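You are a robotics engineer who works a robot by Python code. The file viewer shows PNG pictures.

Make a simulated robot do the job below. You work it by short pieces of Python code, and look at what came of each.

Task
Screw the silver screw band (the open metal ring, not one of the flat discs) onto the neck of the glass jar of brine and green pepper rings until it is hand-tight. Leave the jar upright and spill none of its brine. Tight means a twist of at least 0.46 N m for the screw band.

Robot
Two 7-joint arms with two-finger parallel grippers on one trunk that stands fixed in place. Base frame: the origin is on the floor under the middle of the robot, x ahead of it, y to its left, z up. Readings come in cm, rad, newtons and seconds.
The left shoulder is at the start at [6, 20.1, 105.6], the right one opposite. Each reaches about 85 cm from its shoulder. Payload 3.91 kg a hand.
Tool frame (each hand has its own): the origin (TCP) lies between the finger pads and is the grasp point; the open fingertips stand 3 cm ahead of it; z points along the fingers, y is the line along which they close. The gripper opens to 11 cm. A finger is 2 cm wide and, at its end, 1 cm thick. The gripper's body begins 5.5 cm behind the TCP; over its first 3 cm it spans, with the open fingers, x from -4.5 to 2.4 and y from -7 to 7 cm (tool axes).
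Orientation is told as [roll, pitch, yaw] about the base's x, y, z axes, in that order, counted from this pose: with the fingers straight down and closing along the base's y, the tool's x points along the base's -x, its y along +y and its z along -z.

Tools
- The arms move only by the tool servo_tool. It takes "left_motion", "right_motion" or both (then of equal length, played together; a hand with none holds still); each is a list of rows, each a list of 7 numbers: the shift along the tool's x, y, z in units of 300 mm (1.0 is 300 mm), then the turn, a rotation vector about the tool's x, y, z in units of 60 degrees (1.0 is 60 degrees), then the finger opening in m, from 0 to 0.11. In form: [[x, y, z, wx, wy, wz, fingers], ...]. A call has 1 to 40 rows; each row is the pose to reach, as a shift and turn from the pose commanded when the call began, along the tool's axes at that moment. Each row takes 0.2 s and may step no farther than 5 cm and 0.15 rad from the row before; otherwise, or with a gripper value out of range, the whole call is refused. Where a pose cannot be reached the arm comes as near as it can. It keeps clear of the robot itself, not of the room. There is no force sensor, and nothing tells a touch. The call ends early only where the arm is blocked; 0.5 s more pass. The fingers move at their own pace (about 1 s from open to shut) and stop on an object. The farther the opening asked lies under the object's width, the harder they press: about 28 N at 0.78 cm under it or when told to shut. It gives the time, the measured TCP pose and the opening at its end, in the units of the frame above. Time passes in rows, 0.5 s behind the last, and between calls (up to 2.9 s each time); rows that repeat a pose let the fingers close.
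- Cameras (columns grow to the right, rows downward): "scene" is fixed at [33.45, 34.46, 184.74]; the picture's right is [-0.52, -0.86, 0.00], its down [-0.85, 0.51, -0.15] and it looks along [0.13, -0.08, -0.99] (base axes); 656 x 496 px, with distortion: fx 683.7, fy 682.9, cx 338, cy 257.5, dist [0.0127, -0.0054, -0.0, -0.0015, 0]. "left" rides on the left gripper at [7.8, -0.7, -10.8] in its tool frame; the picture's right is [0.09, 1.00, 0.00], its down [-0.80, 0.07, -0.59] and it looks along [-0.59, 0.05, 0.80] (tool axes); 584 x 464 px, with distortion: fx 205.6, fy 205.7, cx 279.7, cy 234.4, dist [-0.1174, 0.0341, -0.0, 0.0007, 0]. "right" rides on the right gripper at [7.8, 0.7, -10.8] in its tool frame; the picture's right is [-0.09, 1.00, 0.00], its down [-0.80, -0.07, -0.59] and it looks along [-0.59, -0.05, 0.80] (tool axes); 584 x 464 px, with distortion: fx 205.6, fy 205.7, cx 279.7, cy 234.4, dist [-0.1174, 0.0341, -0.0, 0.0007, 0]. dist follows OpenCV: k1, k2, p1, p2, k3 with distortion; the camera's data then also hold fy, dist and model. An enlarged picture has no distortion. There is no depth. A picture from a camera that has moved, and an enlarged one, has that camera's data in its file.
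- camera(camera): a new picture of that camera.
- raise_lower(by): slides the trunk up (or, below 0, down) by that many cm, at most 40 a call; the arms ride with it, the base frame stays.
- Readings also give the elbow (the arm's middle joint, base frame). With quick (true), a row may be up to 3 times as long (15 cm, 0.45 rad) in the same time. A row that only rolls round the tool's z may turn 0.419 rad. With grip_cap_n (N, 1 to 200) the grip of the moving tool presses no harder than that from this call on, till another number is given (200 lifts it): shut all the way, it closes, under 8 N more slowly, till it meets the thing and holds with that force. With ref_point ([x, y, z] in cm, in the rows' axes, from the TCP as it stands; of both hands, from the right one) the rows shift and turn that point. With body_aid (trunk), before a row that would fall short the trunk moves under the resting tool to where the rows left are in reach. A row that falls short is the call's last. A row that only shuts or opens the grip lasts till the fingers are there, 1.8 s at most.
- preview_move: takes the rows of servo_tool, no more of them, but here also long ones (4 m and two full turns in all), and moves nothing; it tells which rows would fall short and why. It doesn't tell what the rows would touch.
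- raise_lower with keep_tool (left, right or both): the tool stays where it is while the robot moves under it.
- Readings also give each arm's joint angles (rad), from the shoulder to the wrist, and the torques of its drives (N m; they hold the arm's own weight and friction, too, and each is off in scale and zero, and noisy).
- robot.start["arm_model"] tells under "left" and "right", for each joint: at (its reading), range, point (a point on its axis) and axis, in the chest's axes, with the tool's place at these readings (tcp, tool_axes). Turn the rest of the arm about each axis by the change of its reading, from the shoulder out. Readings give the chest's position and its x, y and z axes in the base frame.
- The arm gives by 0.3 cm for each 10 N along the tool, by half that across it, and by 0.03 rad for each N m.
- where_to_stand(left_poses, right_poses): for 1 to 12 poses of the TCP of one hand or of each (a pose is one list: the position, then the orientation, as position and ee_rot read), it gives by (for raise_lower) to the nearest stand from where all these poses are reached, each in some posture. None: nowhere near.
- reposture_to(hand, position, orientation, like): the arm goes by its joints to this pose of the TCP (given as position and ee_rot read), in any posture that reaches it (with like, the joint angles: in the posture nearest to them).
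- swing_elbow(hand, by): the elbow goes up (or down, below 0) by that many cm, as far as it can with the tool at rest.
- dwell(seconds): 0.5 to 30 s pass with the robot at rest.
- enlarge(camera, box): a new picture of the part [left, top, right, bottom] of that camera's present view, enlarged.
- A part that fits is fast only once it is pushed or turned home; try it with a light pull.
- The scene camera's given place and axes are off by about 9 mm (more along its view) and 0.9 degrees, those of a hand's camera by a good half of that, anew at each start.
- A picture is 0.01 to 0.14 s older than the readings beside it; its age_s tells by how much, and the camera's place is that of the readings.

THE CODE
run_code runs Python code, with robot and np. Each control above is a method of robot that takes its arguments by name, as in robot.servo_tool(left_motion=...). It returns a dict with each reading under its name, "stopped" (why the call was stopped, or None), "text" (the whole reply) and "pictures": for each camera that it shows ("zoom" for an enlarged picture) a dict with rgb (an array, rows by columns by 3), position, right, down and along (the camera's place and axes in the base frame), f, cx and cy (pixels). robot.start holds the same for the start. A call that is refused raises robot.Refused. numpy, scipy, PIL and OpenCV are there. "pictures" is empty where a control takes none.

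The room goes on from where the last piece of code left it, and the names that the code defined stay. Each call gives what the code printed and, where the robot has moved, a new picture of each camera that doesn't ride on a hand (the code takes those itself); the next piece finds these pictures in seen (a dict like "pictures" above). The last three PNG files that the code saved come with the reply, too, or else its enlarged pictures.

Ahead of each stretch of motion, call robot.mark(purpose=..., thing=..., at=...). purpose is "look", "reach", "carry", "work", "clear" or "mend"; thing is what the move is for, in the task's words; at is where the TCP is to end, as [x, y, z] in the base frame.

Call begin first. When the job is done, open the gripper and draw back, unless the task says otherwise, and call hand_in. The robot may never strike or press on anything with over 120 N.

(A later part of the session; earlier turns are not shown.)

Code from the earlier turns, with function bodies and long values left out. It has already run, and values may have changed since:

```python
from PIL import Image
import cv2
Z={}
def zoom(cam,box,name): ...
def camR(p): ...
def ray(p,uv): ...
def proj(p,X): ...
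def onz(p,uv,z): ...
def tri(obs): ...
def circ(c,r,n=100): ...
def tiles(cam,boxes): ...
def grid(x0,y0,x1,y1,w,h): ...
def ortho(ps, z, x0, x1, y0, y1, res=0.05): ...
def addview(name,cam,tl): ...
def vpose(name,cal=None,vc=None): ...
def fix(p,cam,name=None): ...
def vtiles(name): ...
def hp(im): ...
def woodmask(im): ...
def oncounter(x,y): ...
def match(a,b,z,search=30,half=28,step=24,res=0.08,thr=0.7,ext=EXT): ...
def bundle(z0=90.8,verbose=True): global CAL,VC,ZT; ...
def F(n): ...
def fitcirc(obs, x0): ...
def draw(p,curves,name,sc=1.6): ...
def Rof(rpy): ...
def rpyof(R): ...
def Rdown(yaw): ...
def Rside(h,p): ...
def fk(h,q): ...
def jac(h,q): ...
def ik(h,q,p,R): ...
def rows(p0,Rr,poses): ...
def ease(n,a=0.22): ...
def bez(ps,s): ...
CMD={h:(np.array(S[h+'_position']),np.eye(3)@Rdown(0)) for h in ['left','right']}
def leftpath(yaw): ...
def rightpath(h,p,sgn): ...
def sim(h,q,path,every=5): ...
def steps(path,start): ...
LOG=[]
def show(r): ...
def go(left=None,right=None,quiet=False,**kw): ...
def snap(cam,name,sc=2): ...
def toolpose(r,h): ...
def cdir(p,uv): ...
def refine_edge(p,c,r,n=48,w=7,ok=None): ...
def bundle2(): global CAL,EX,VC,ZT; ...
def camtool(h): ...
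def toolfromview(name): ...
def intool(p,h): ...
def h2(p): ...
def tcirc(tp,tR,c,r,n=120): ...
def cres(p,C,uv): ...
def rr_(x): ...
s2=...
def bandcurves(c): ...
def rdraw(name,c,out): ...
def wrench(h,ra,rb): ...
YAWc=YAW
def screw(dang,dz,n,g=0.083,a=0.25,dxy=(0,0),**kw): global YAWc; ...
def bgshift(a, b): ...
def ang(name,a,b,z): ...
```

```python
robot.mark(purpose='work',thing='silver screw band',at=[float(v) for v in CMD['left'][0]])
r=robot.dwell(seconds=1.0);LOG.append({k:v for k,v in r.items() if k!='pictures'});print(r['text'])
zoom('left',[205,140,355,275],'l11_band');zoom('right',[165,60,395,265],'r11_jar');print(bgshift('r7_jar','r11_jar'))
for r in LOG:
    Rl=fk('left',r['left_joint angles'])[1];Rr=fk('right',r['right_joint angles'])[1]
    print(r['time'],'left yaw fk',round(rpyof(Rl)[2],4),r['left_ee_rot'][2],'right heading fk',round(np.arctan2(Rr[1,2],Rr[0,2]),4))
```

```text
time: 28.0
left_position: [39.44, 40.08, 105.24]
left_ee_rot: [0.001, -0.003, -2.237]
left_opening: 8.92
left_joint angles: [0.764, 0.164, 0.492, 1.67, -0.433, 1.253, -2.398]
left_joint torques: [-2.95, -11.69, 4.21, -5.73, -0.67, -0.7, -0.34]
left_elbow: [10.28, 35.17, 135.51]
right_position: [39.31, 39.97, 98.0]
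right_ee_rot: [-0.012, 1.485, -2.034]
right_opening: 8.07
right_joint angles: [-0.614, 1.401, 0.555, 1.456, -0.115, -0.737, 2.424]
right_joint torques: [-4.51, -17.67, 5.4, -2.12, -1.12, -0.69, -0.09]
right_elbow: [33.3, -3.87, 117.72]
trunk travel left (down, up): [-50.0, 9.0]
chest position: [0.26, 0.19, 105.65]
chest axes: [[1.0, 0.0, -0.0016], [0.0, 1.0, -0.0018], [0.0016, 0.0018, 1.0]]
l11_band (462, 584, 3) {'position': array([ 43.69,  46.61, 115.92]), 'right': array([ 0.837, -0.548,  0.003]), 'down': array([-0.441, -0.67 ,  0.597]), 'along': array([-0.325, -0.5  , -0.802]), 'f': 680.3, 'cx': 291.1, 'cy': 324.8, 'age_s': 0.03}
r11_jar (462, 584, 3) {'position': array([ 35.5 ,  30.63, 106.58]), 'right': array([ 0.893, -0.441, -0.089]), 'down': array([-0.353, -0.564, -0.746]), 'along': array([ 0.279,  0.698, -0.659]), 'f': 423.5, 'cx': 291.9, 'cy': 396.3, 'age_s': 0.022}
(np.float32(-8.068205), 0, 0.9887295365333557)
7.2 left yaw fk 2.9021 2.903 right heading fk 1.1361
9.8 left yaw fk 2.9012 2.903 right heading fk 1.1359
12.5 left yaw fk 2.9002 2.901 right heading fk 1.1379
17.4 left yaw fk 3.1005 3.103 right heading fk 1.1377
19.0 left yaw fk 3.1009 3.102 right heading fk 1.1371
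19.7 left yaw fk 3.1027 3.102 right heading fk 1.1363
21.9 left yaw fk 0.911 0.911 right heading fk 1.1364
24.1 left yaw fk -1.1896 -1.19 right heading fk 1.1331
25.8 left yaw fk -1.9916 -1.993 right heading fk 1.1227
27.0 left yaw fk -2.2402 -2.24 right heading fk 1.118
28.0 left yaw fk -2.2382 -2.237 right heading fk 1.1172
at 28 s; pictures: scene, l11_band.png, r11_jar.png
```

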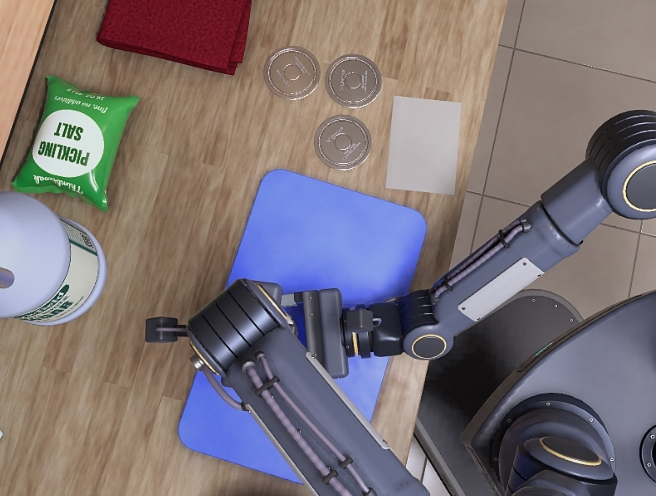

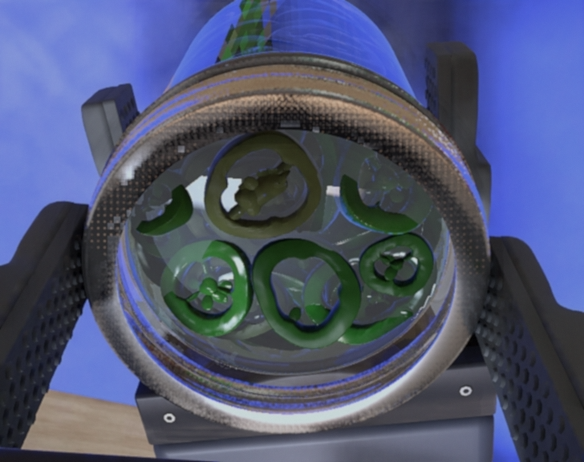

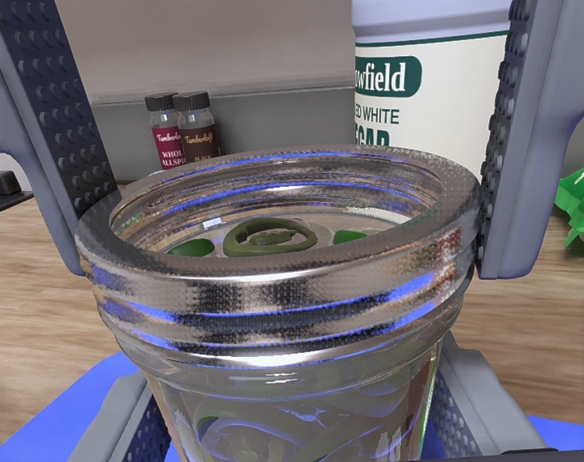

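```python
def both(dang,dzl,dzr,pre,n,gl=0.0,gr=0.0,**kw):
    global YAWc
    pl=CMD['left'][0].copy();pr=CMD['right'][0].copy();Rr=CMD['right'][1]
    LP=[];RP=[]
    for i in range(pre+n):
        a=min(1,(i+1)/max(pre,1));s=max(0,(i+1-pre)/n)
        LP.append((pl-[0,0,dzl*a],Rdown(YAWc-dang*s),gl));RP.append((pr-[0,0,dzr*a],Rr,gr))
    robot.mark(purpose='work',thing='silver screw band',at=[float(v) for v in LP[-1][0]])
    r=go(LP,RP,**kw);YAWc-=dang
    print('cmd',CMD['left'][0],YAWc,'lag',r['left_ee_rot'][2]-YAWc,'twist by j7',0.08-r['left_joint torques'][6]);return r
r=both(0.09,0.13,0.06,3,3,grip_cap_n=200)
zoom('left',[205,140,355,275],'l12_band');zoom('right',[165,60,395,265],'r12_jar');print(bgshift('r7_jar','r12_jar'))
```

```text
time: 29.6
left_position: [39.44, 40.06, 105.24]
left_ee_rot: [0.001, -0.007, -2.311]
left_opening: 8.92
left_joint angles: [0.829, 0.173, 0.569, 1.667, -0.447, 1.262, -2.461]
left_joint torques: [-1.71, -10.81, 3.12, -4.81, -1.41, -0.43, -0.74]
left_elbow: [9.88, 35.6, 135.54]
right_position: [39.34, 39.98, 97.99]
right_ee_rot: [0.006, 1.482, -2.032]
right_opening: 8.05
right_joint angles: [-0.623, 1.4, 0.55, 1.454, -0.091, -0.747, 2.414]
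right_joint torques: [-2.7, -17.92, 3.54, -2.59, -0.77, -0.75, -0.17]
right_elbow: [33.27, -3.83, 117.83]
left joints allow a turn about the tool's z of: [0.524, -5.585]
right joints allow a turn about the tool's z of: [1.92, -3.491]
trunk travel left (down, up): [-50.0, 9.0]
chest position: [0.22, 0.16, 105.61]
chest axes: [[1.0, 0.0001, -0.0013], [-0.0001, 1.0, -0.0015], [0.0013, 0.0015, 1.0]]
cmd [ 39.449  40.065 105.18 ] -2.34 lag 0.028999999999999915 twist by j7 0.82
l12_band (462, 584, 3) {'position': array([ 44.19,  46.3 , 116.1 ]), 'right': array([ 0.794, -0.608,  0.003]), 'down': array([-0.488, -0.635,  0.598]), 'along': array([-0.362, -0.476, -0.801]), 'f': 680.3, 'cx': 291.1, 'cy': 324.8, 'age_s': 0.047}
r12_jar (462, 584, 3) {'position': array([ 35.41,  30.64, 106.57]), 'right': array([ 0.885, -0.457, -0.087]), 'down': array([-0.362, -0.56 , -0.745]), 'along': array([ 0.291,  0.692, -0.661]), 'f': 423.5, 'cx': 291.9, 'cy': 396.3, 'age_s': 0.039}
(np.float32(-14.727493), 0, 0.9558387398719788)
at 30 s; pictures: scene, l12_band.png, r12_jar.png
```

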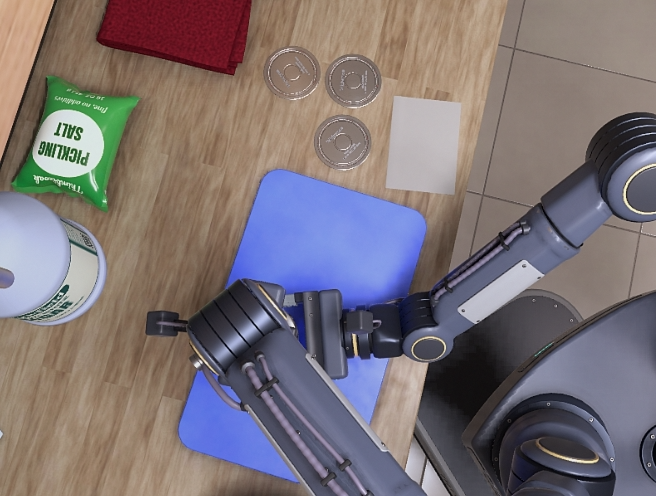

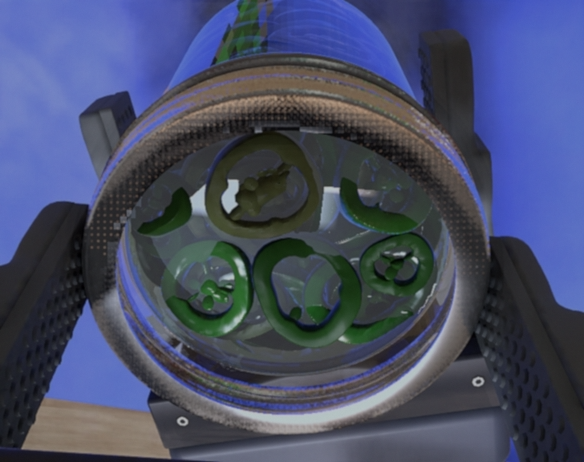

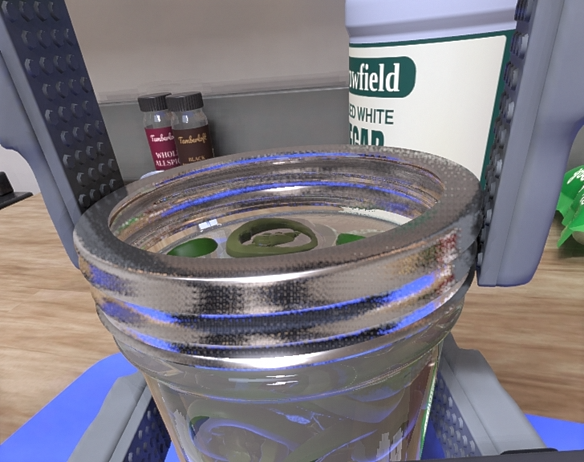

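```python
def flat(name,z):
    p=intool(Z[name],'left');g=np.arange(-3,3,0.02);X,Y=np.meshgrid(g,g,indexing='ij')
    uv=proj(p,np.c_[X.ravel(),Y.ravel(),np.full(X.size,z)]).astype(np.float32).reshape(X.shape+(2,))
    im=cv2.remap(p['rgb'],uv[...,0],uv[...,1],cv2.INTER_LINEAR).astype(np.float32)
    return cv2.GaussianBlur((im[...,1]-im[...,2])/(im.sum(2)+30),(0,0),1.5),((X+0.3)**2+Y**2<2.6**2).astype(np.uint8)
for a,b in [('l9_band','l10_band'),('l11_band','l12_band')]:
    A,m=flat(a,3.2);B,_=flat(b,3.2)
    cc,W=cv2.findTransformECC(A,B,np.eye(2,3,dtype=np.float32),cv2.MOTION_EUCLIDEAN,(3,200,1e-7),m,1)
    print(a,b,cc,'hand vs jar turn',np.arctan2(W[1,0],W[0,0]))
zoom('right',[175,105,380,250],'r12_big')
p=Z['r12_big'];Image.fromarray(cv2.resize(p['rgb'],None,fx=2,fy=2,interpolation=cv2.INTER_CUBIC)).save('a.png')
p=robot.enlarge(camera='right',box=[235,112,335,175])['pictures']['zoom'];Image.fromarray(cv2.resize(p['rgb'],None,fx=2,fy=2,interpolation=cv2.INTER_CUBIC)).save('b.png')
p=robot.enlarge(camera='left',box=[235,215,325,275])['pictures']['zoom'];Image.fromarray(cv2.resize((255*(p['rgb']/255.)**0.7).astype(np.uint8),None,fx=2,fy=2,interpolation=cv2.INTER_CUBIC)).save('c.png')
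```

```text
l9_band l10_band 0.9361829407598894 hand vs jar turn 0.052537188
l11_band l12_band 0.9610469670147848 hand vs jar turn 0.0066733677
r12_big (462, 584, 3) {'position': array([ 35.41,  30.64, 106.57]), 'right': array([ 0.885, -0.457, -0.087]), 'down': array([-0.362, -0.56 , -0.745]), 'along': array([ 0.291,  0.692, -0.661]), 'f': 545.7, 'cx': 299.0, 'cy': 394.1, 'age_s': 0.039}
at 30 s; pictures: a.png, b.png, c.png
```

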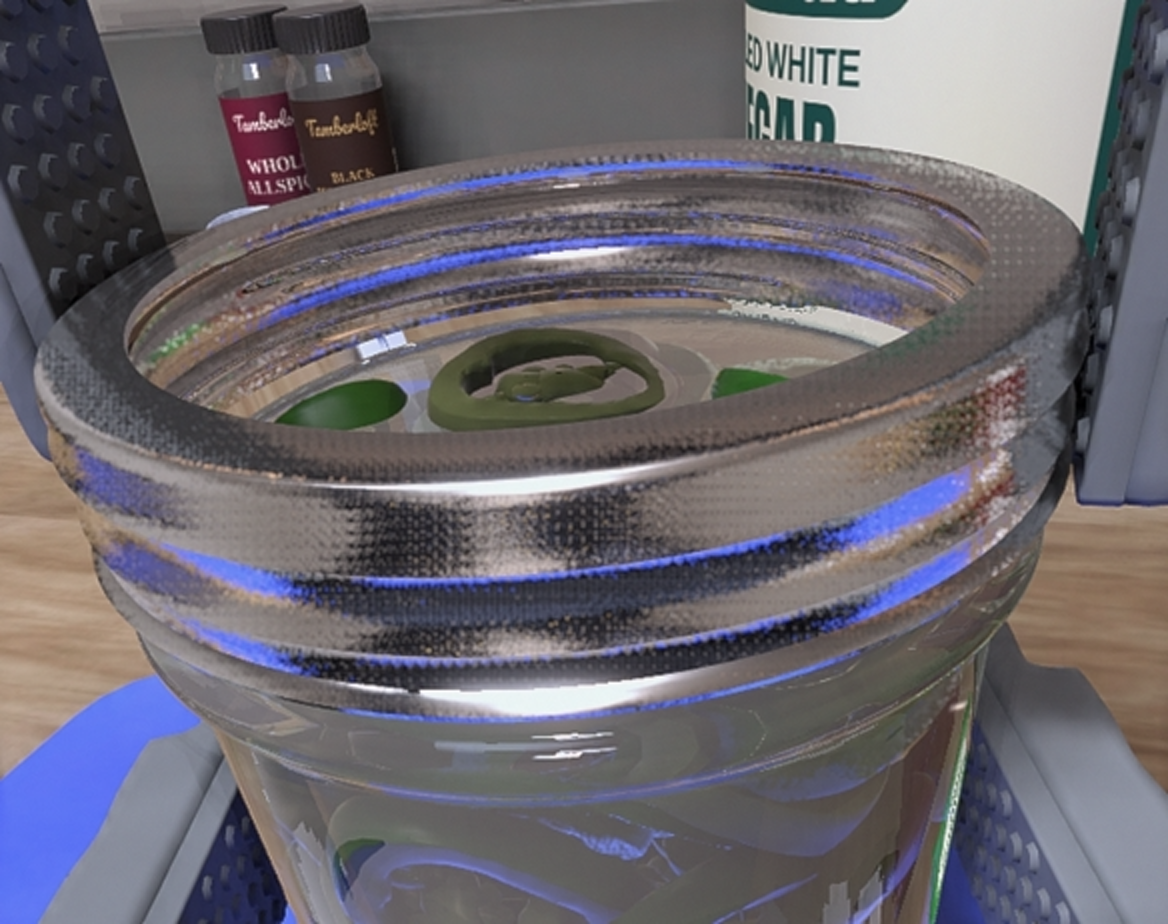

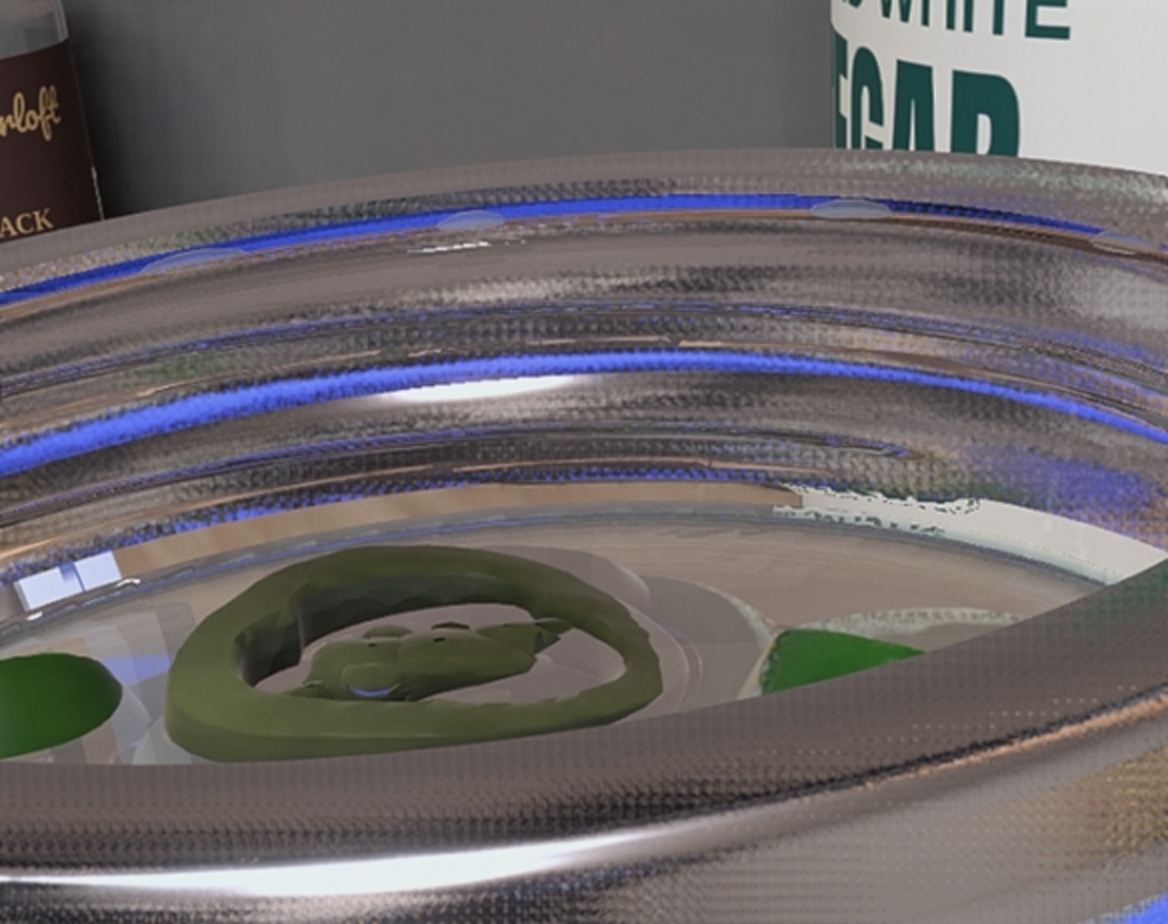

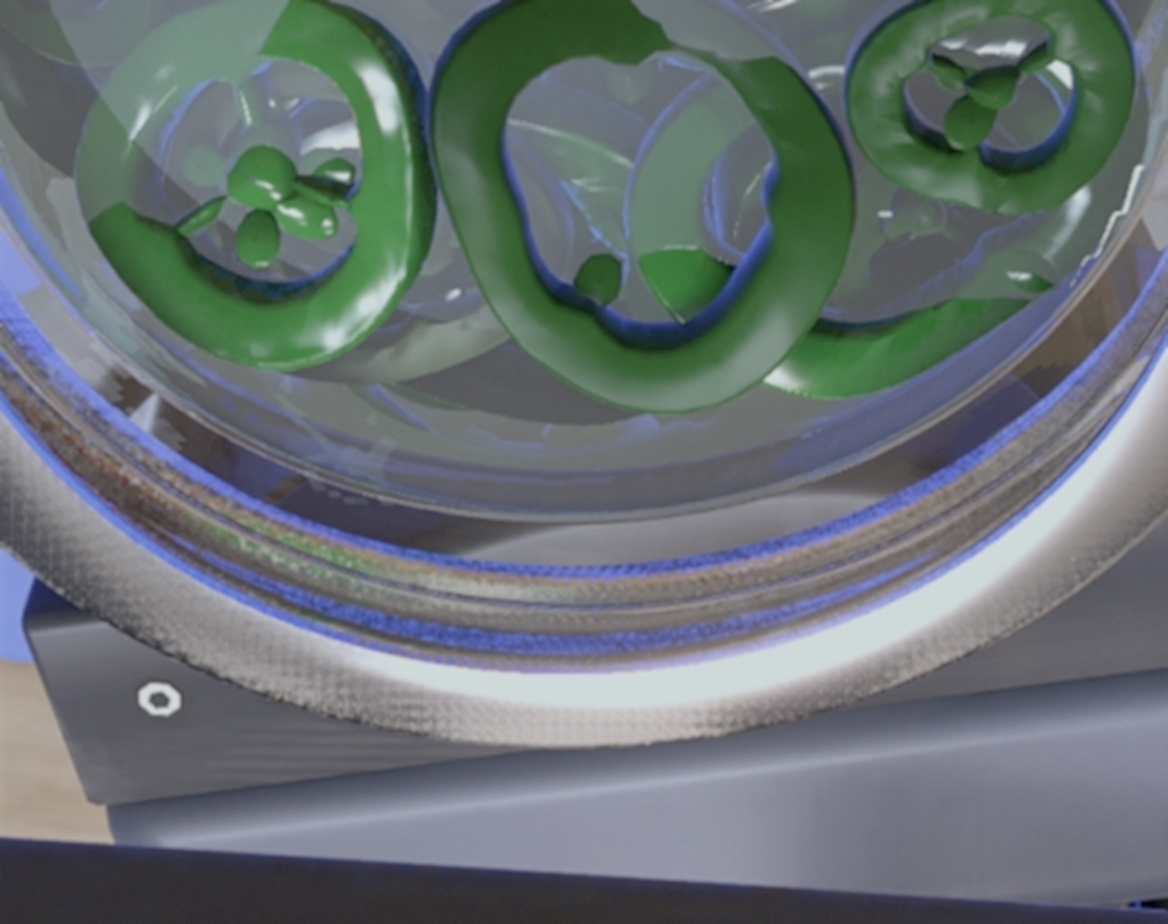

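```python
pl=CMD['left'][0].copy()
LP=[(pl+[0,0,0.38*s],Rdown(YAWc+0.04*s),0.0) for s in (0.35,0.75,1.0)]
robot.mark(purpose='work',thing='silver screw band',at=[float(v) for v in LP[-1][0]])
r=go(LP);YAWc+=0.04
print('cmd',CMD['left'][0],YAWc)
print(wrench('left',LOG[-2],LOG[-1]))
zoom('left',[205,140,355,275],'l13_band');zoom('right',[175,105,380,250],'r13_big')
A,m=flat('l12_band',3.2);B,_=flat('l13_band',3.2)
cc,W=cv2.findTransformECC(A,B,np.eye(2,3,dtype=np.float32),cv2.MOTION_EUCLIDEAN,(3,200,1e-7),m,1);print(cc,np.arctan2(W[1,0],W[0,0]))
p=Z['r13_big'];Image.fromarray(cv2.resize(p['rgb'],None,fx=2,fy=2,interpolation=cv2.INTER_CUBIC)).save('a.png')
```

```text
time: 30.7
left_position: [39.48, 40.06, 105.24]
left_ee_rot: [0.003, -0.003, -2.297]
left_opening: 8.91
left_joint angles: [0.827, 0.169, 0.567, 1.67, -0.447, 1.26, -2.443]
left_joint torques: [-2.71, -13.55, 3.81, -5.91, -0.79, -0.12, -0.27]
left_elbow: [9.86, 35.66, 135.36]
right_position: [39.51, 40.02, 97.97]
right_ee_rot: [0.01, 1.483, -2.01]
right_opening: 8.06
right_joint angles: [-0.613, 1.401, 0.555, 1.454, -0.119, -0.733, 2.424]
right_joint torques: [-3.33, -17.61, 5.22, -2.11, -0.81, -0.69, -0.03]
right_elbow: [33.23, -3.9, 117.6]
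left joints allow a turn about the tool's z of: [0.524, -5.585]
trunk travel left (down, up): [-50.0, 9.0]
chest position: [0.29, 0.2, 105.6]
chest axes: [[1.0, -0.0001, -0.0018], [0.0001, 1.0, -0.0019], [0.0018, 0.0019, 1.0]]
cmd [ 39.449  40.065 105.56 ] -2.3
(array([-1.  , -2.74,  0.69, -1.1 ,  0.62,  0.31,  0.47]), array([-0.114, -0.356,  0.129, -0.268,  0.   , -0.   ,  0.   ]))
l13_band (462, 584, 3) {'position': array([ 44.1 ,  46.46, 116.04]), 'right': array([ 0.804, -0.595,  0.003]), 'down': array([-0.479, -0.645,  0.595]), 'along': array([-0.352, -0.48 , -0.804]), 'f': 680.3, 'cx': 291.1, 'cy': 324.8, 'age_s': 0.036}
r13_big (462, 584, 3) {'position': array([ 35.53,  30.62, 106.57]), 'right': array([ 0.894, -0.44 , -0.087]), 'down': array([-0.351, -0.566, -0.746]), 'along': array([ 0.279,  0.697, -0.66 ]), 'f': 545.7, 'cx': 299.0, 'cy': 394.1, 'age_s': 0.029}
0.9969635849545819 5.6474764e-05
at 31 s; pictures: scene, l13_band.png, r13_big.png, a.png
```

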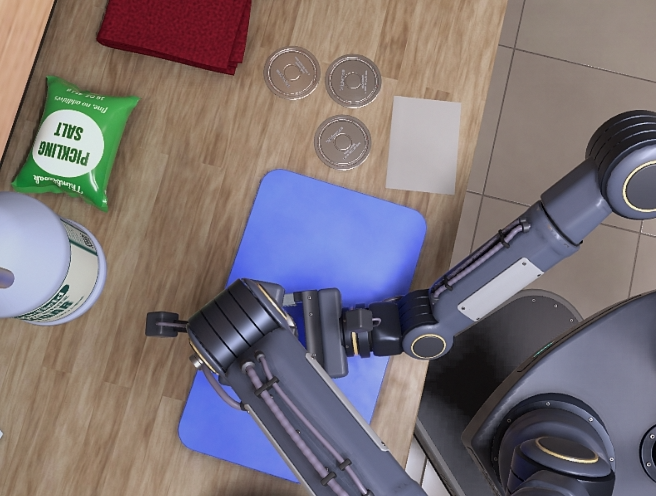

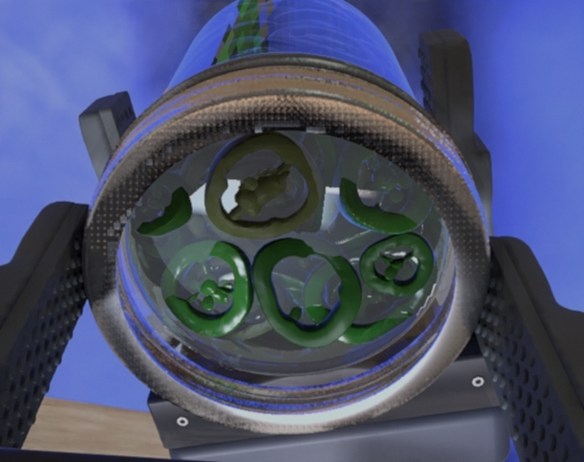

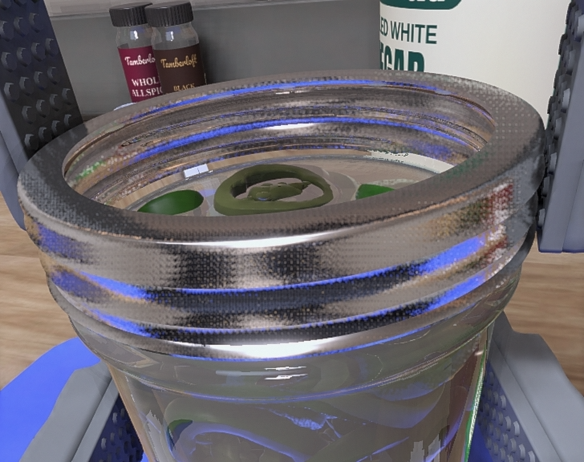

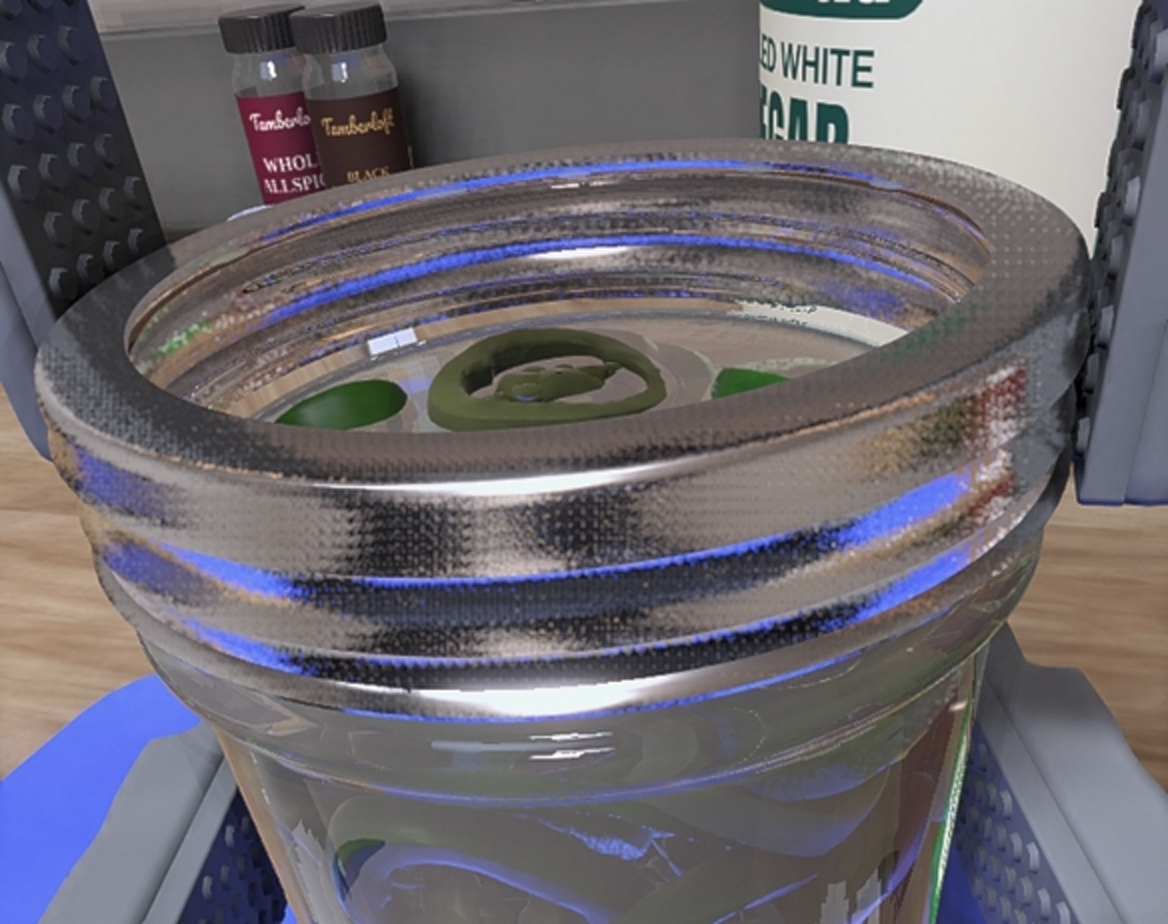

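```python
pl,Rl=CMD['left'];pr,Rr=CMD['right']
LP=[(pl.copy(),Rl,0.11)];RP=[(pr.copy(),Rr,0.0)]
n=16;el=ease(n,0.3);er=np.r_[np.zeros(5),ease(n-5,0.35)]
for i in range(n):
    LP.append((bez([pl,pl+[0,0,9],pl+[-3,0,17]],el[i]),Rl,0.11))
    RP.append((bez([pr,pr-8*Rr[:,2],pr-13*Rr[:,2]+[0,0,2.5]],er[i]),Rr,0.11))
pv=robot.preview_move(left_motion=rows(*CMD['left'],LP),right_motion=rows(*CMD['right'],RP));print(pv['text'])
assert 'every row is in reach' in pv['text']
robot.mark(purpose='clear',thing='silver screw band and glass jar',at=[float(v) for v in LP[-1][0]])
r=go(LP,RP)
snap('right','right14');snap('left','left14')
p=zoom('right',[225,105,340,235],'r14_jar');Image.fromarray(cv2.resize(p['rgb'],None,fx=2,fy=2,interpolation=cv2.INTER_CUBIC)).save('r14_jar.png')
```

```text
every row is in reach
time: 34.8
left_position: [36.49, 39.95, 122.46]
left_ee_rot: [0.002, 0.001, -2.299]
left_opening: 11.02
left_joint angles: [0.757, 0.021, 0.586, 1.29, -0.363, 1.754, -2.552]
left_joint torques: [-2.07, -9.98, 3.58, -5.73, -0.16, 0.21, 0.12]
left_elbow: [6.5, 32.29, 137.22]
right_position: [34.07, 28.12, 101.51]
right_ee_rot: [0.0, 1.481, -2.005]
right_opening: 10.95
right_joint angles: [-0.457, 1.124, 0.588, 1.991, -0.103, -0.944, 2.424]
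right_joint torques: [-3.8, -13.09, 4.53, -2.26, -0.78, -0.86, -0.04]
right_elbow: [33.52, -12.65, 123.98]
left joints allow a turn about the tool's z of: [0.349, -5.411]
right joints allow a turn about the tool's z of: [1.92, -3.84]
trunk travel left (down, up): [-50.0, 9.0]
chest position: [0.15, 0.11, 105.59]
chest axes: [[1.0, 0.0, -0.0015], [0.0, 1.0, -0.0013], [0.0015, 0.0013, 1.0]]
r14_jar (462, 584, 3) {'position': array([ 30.41,  18.62, 110.34]), 'right': array([ 0.9  , -0.427, -0.088]), 'down': array([-0.345, -0.573, -0.743]), 'along': array([ 0.268,  0.699, -0.663]), 'f': 692.9, 'cx': 282.0, 'cy': 460.0, 'age_s': 0.029}
at 35 s; pictures: scene, right14.png, left14.png, r14_jar.png
```

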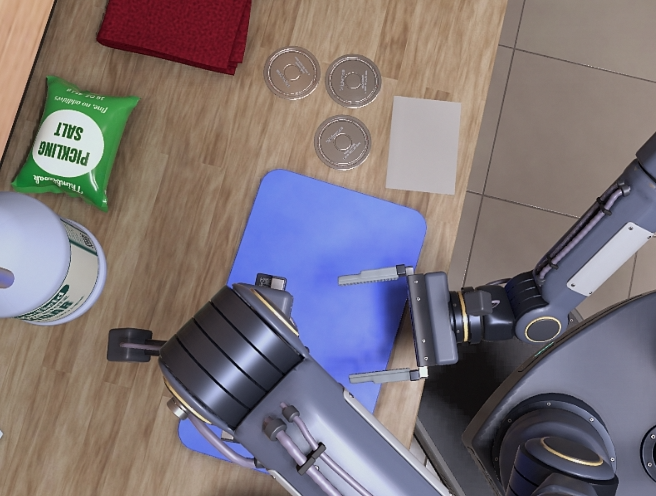

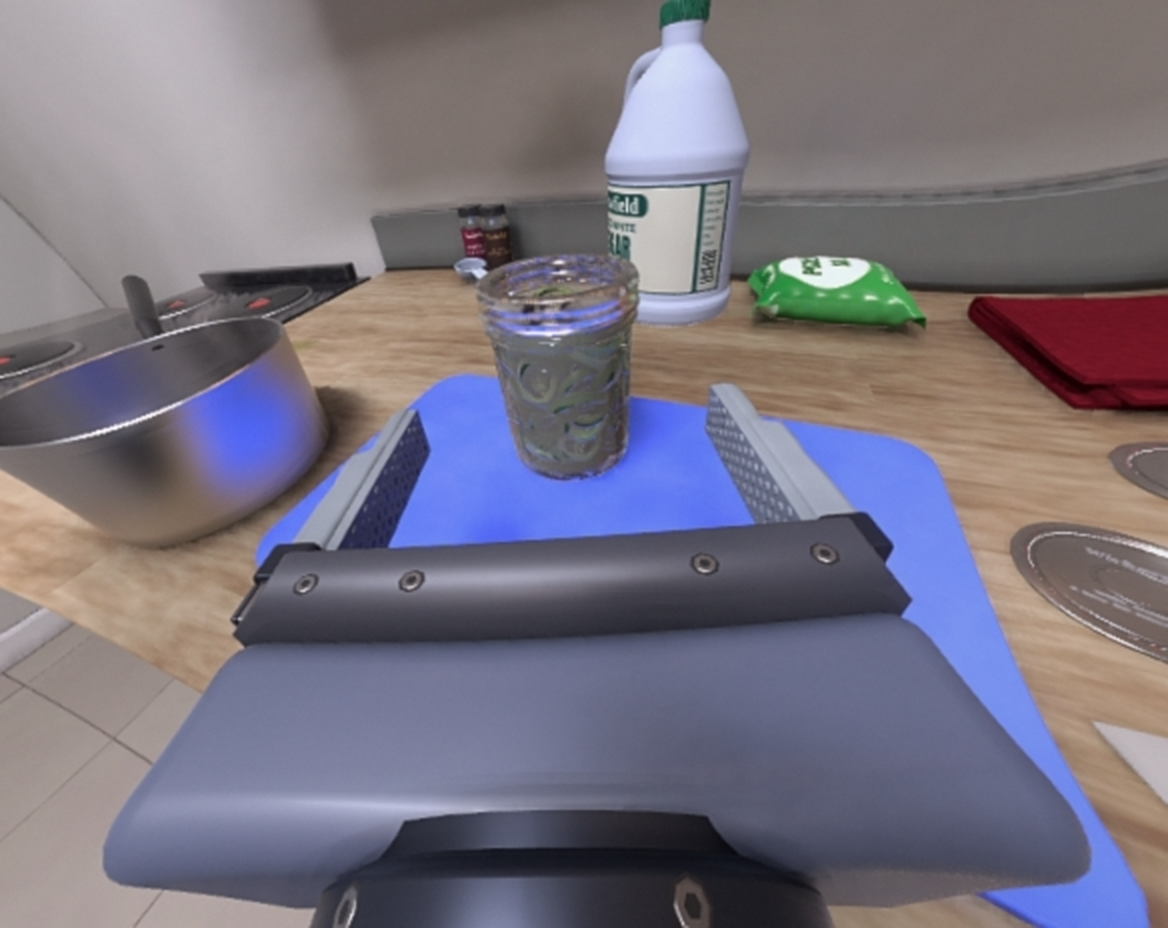

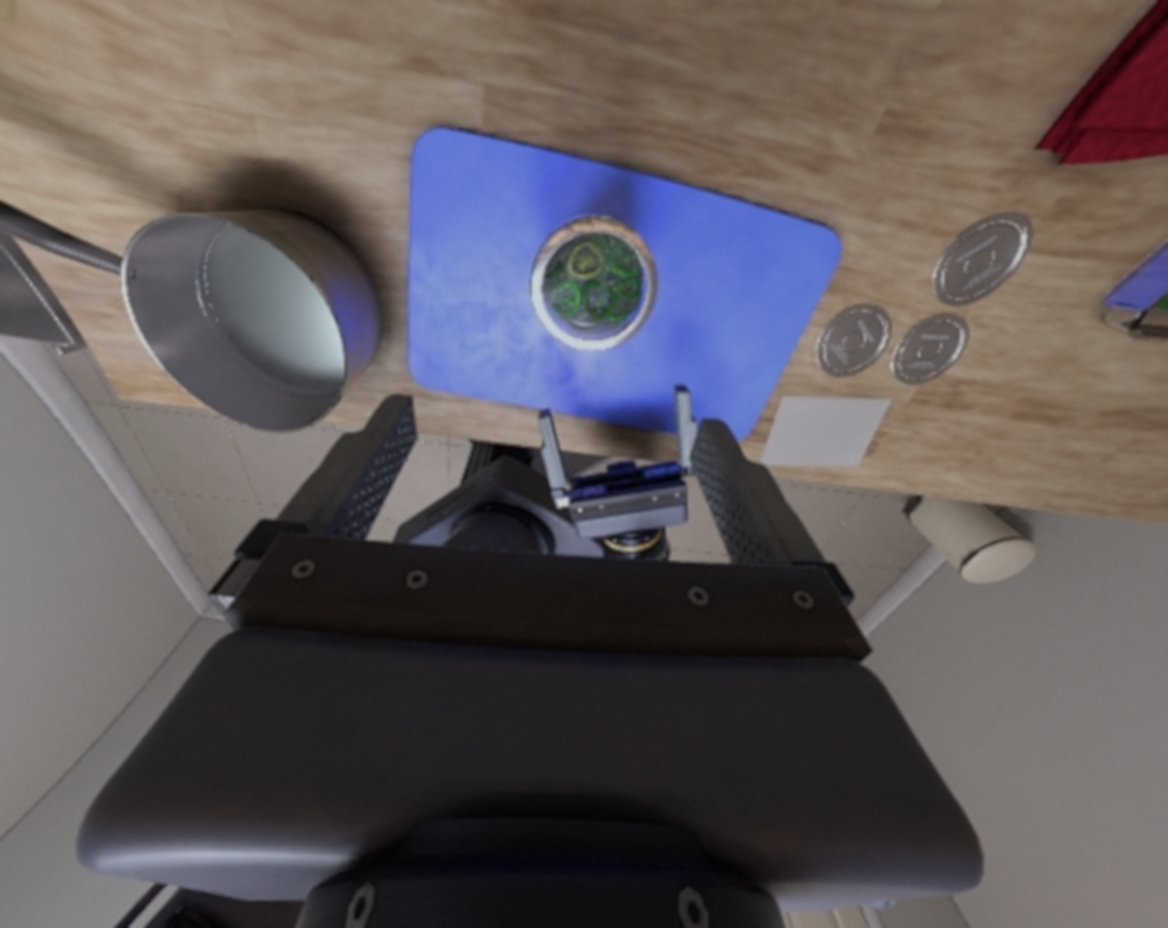

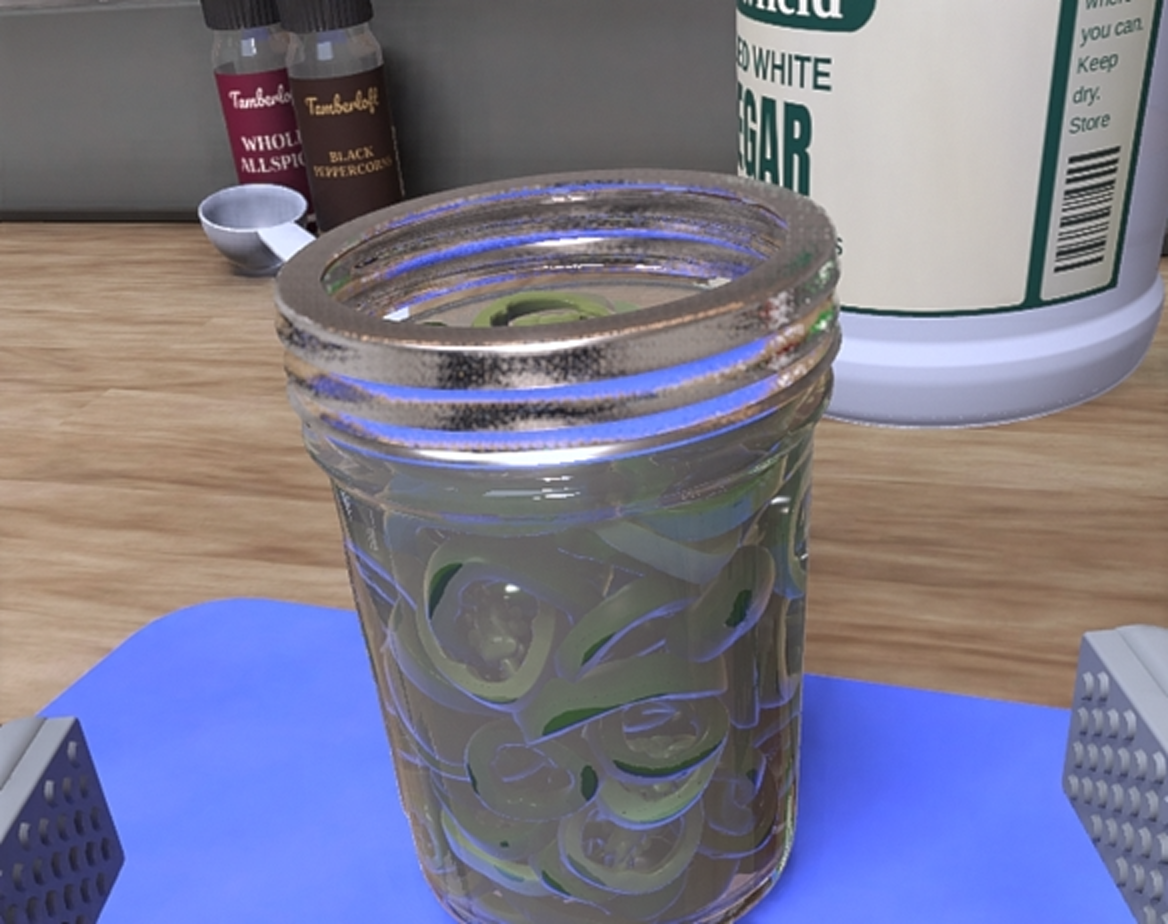

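Request:
hand_in()

```text
Handed in.
```

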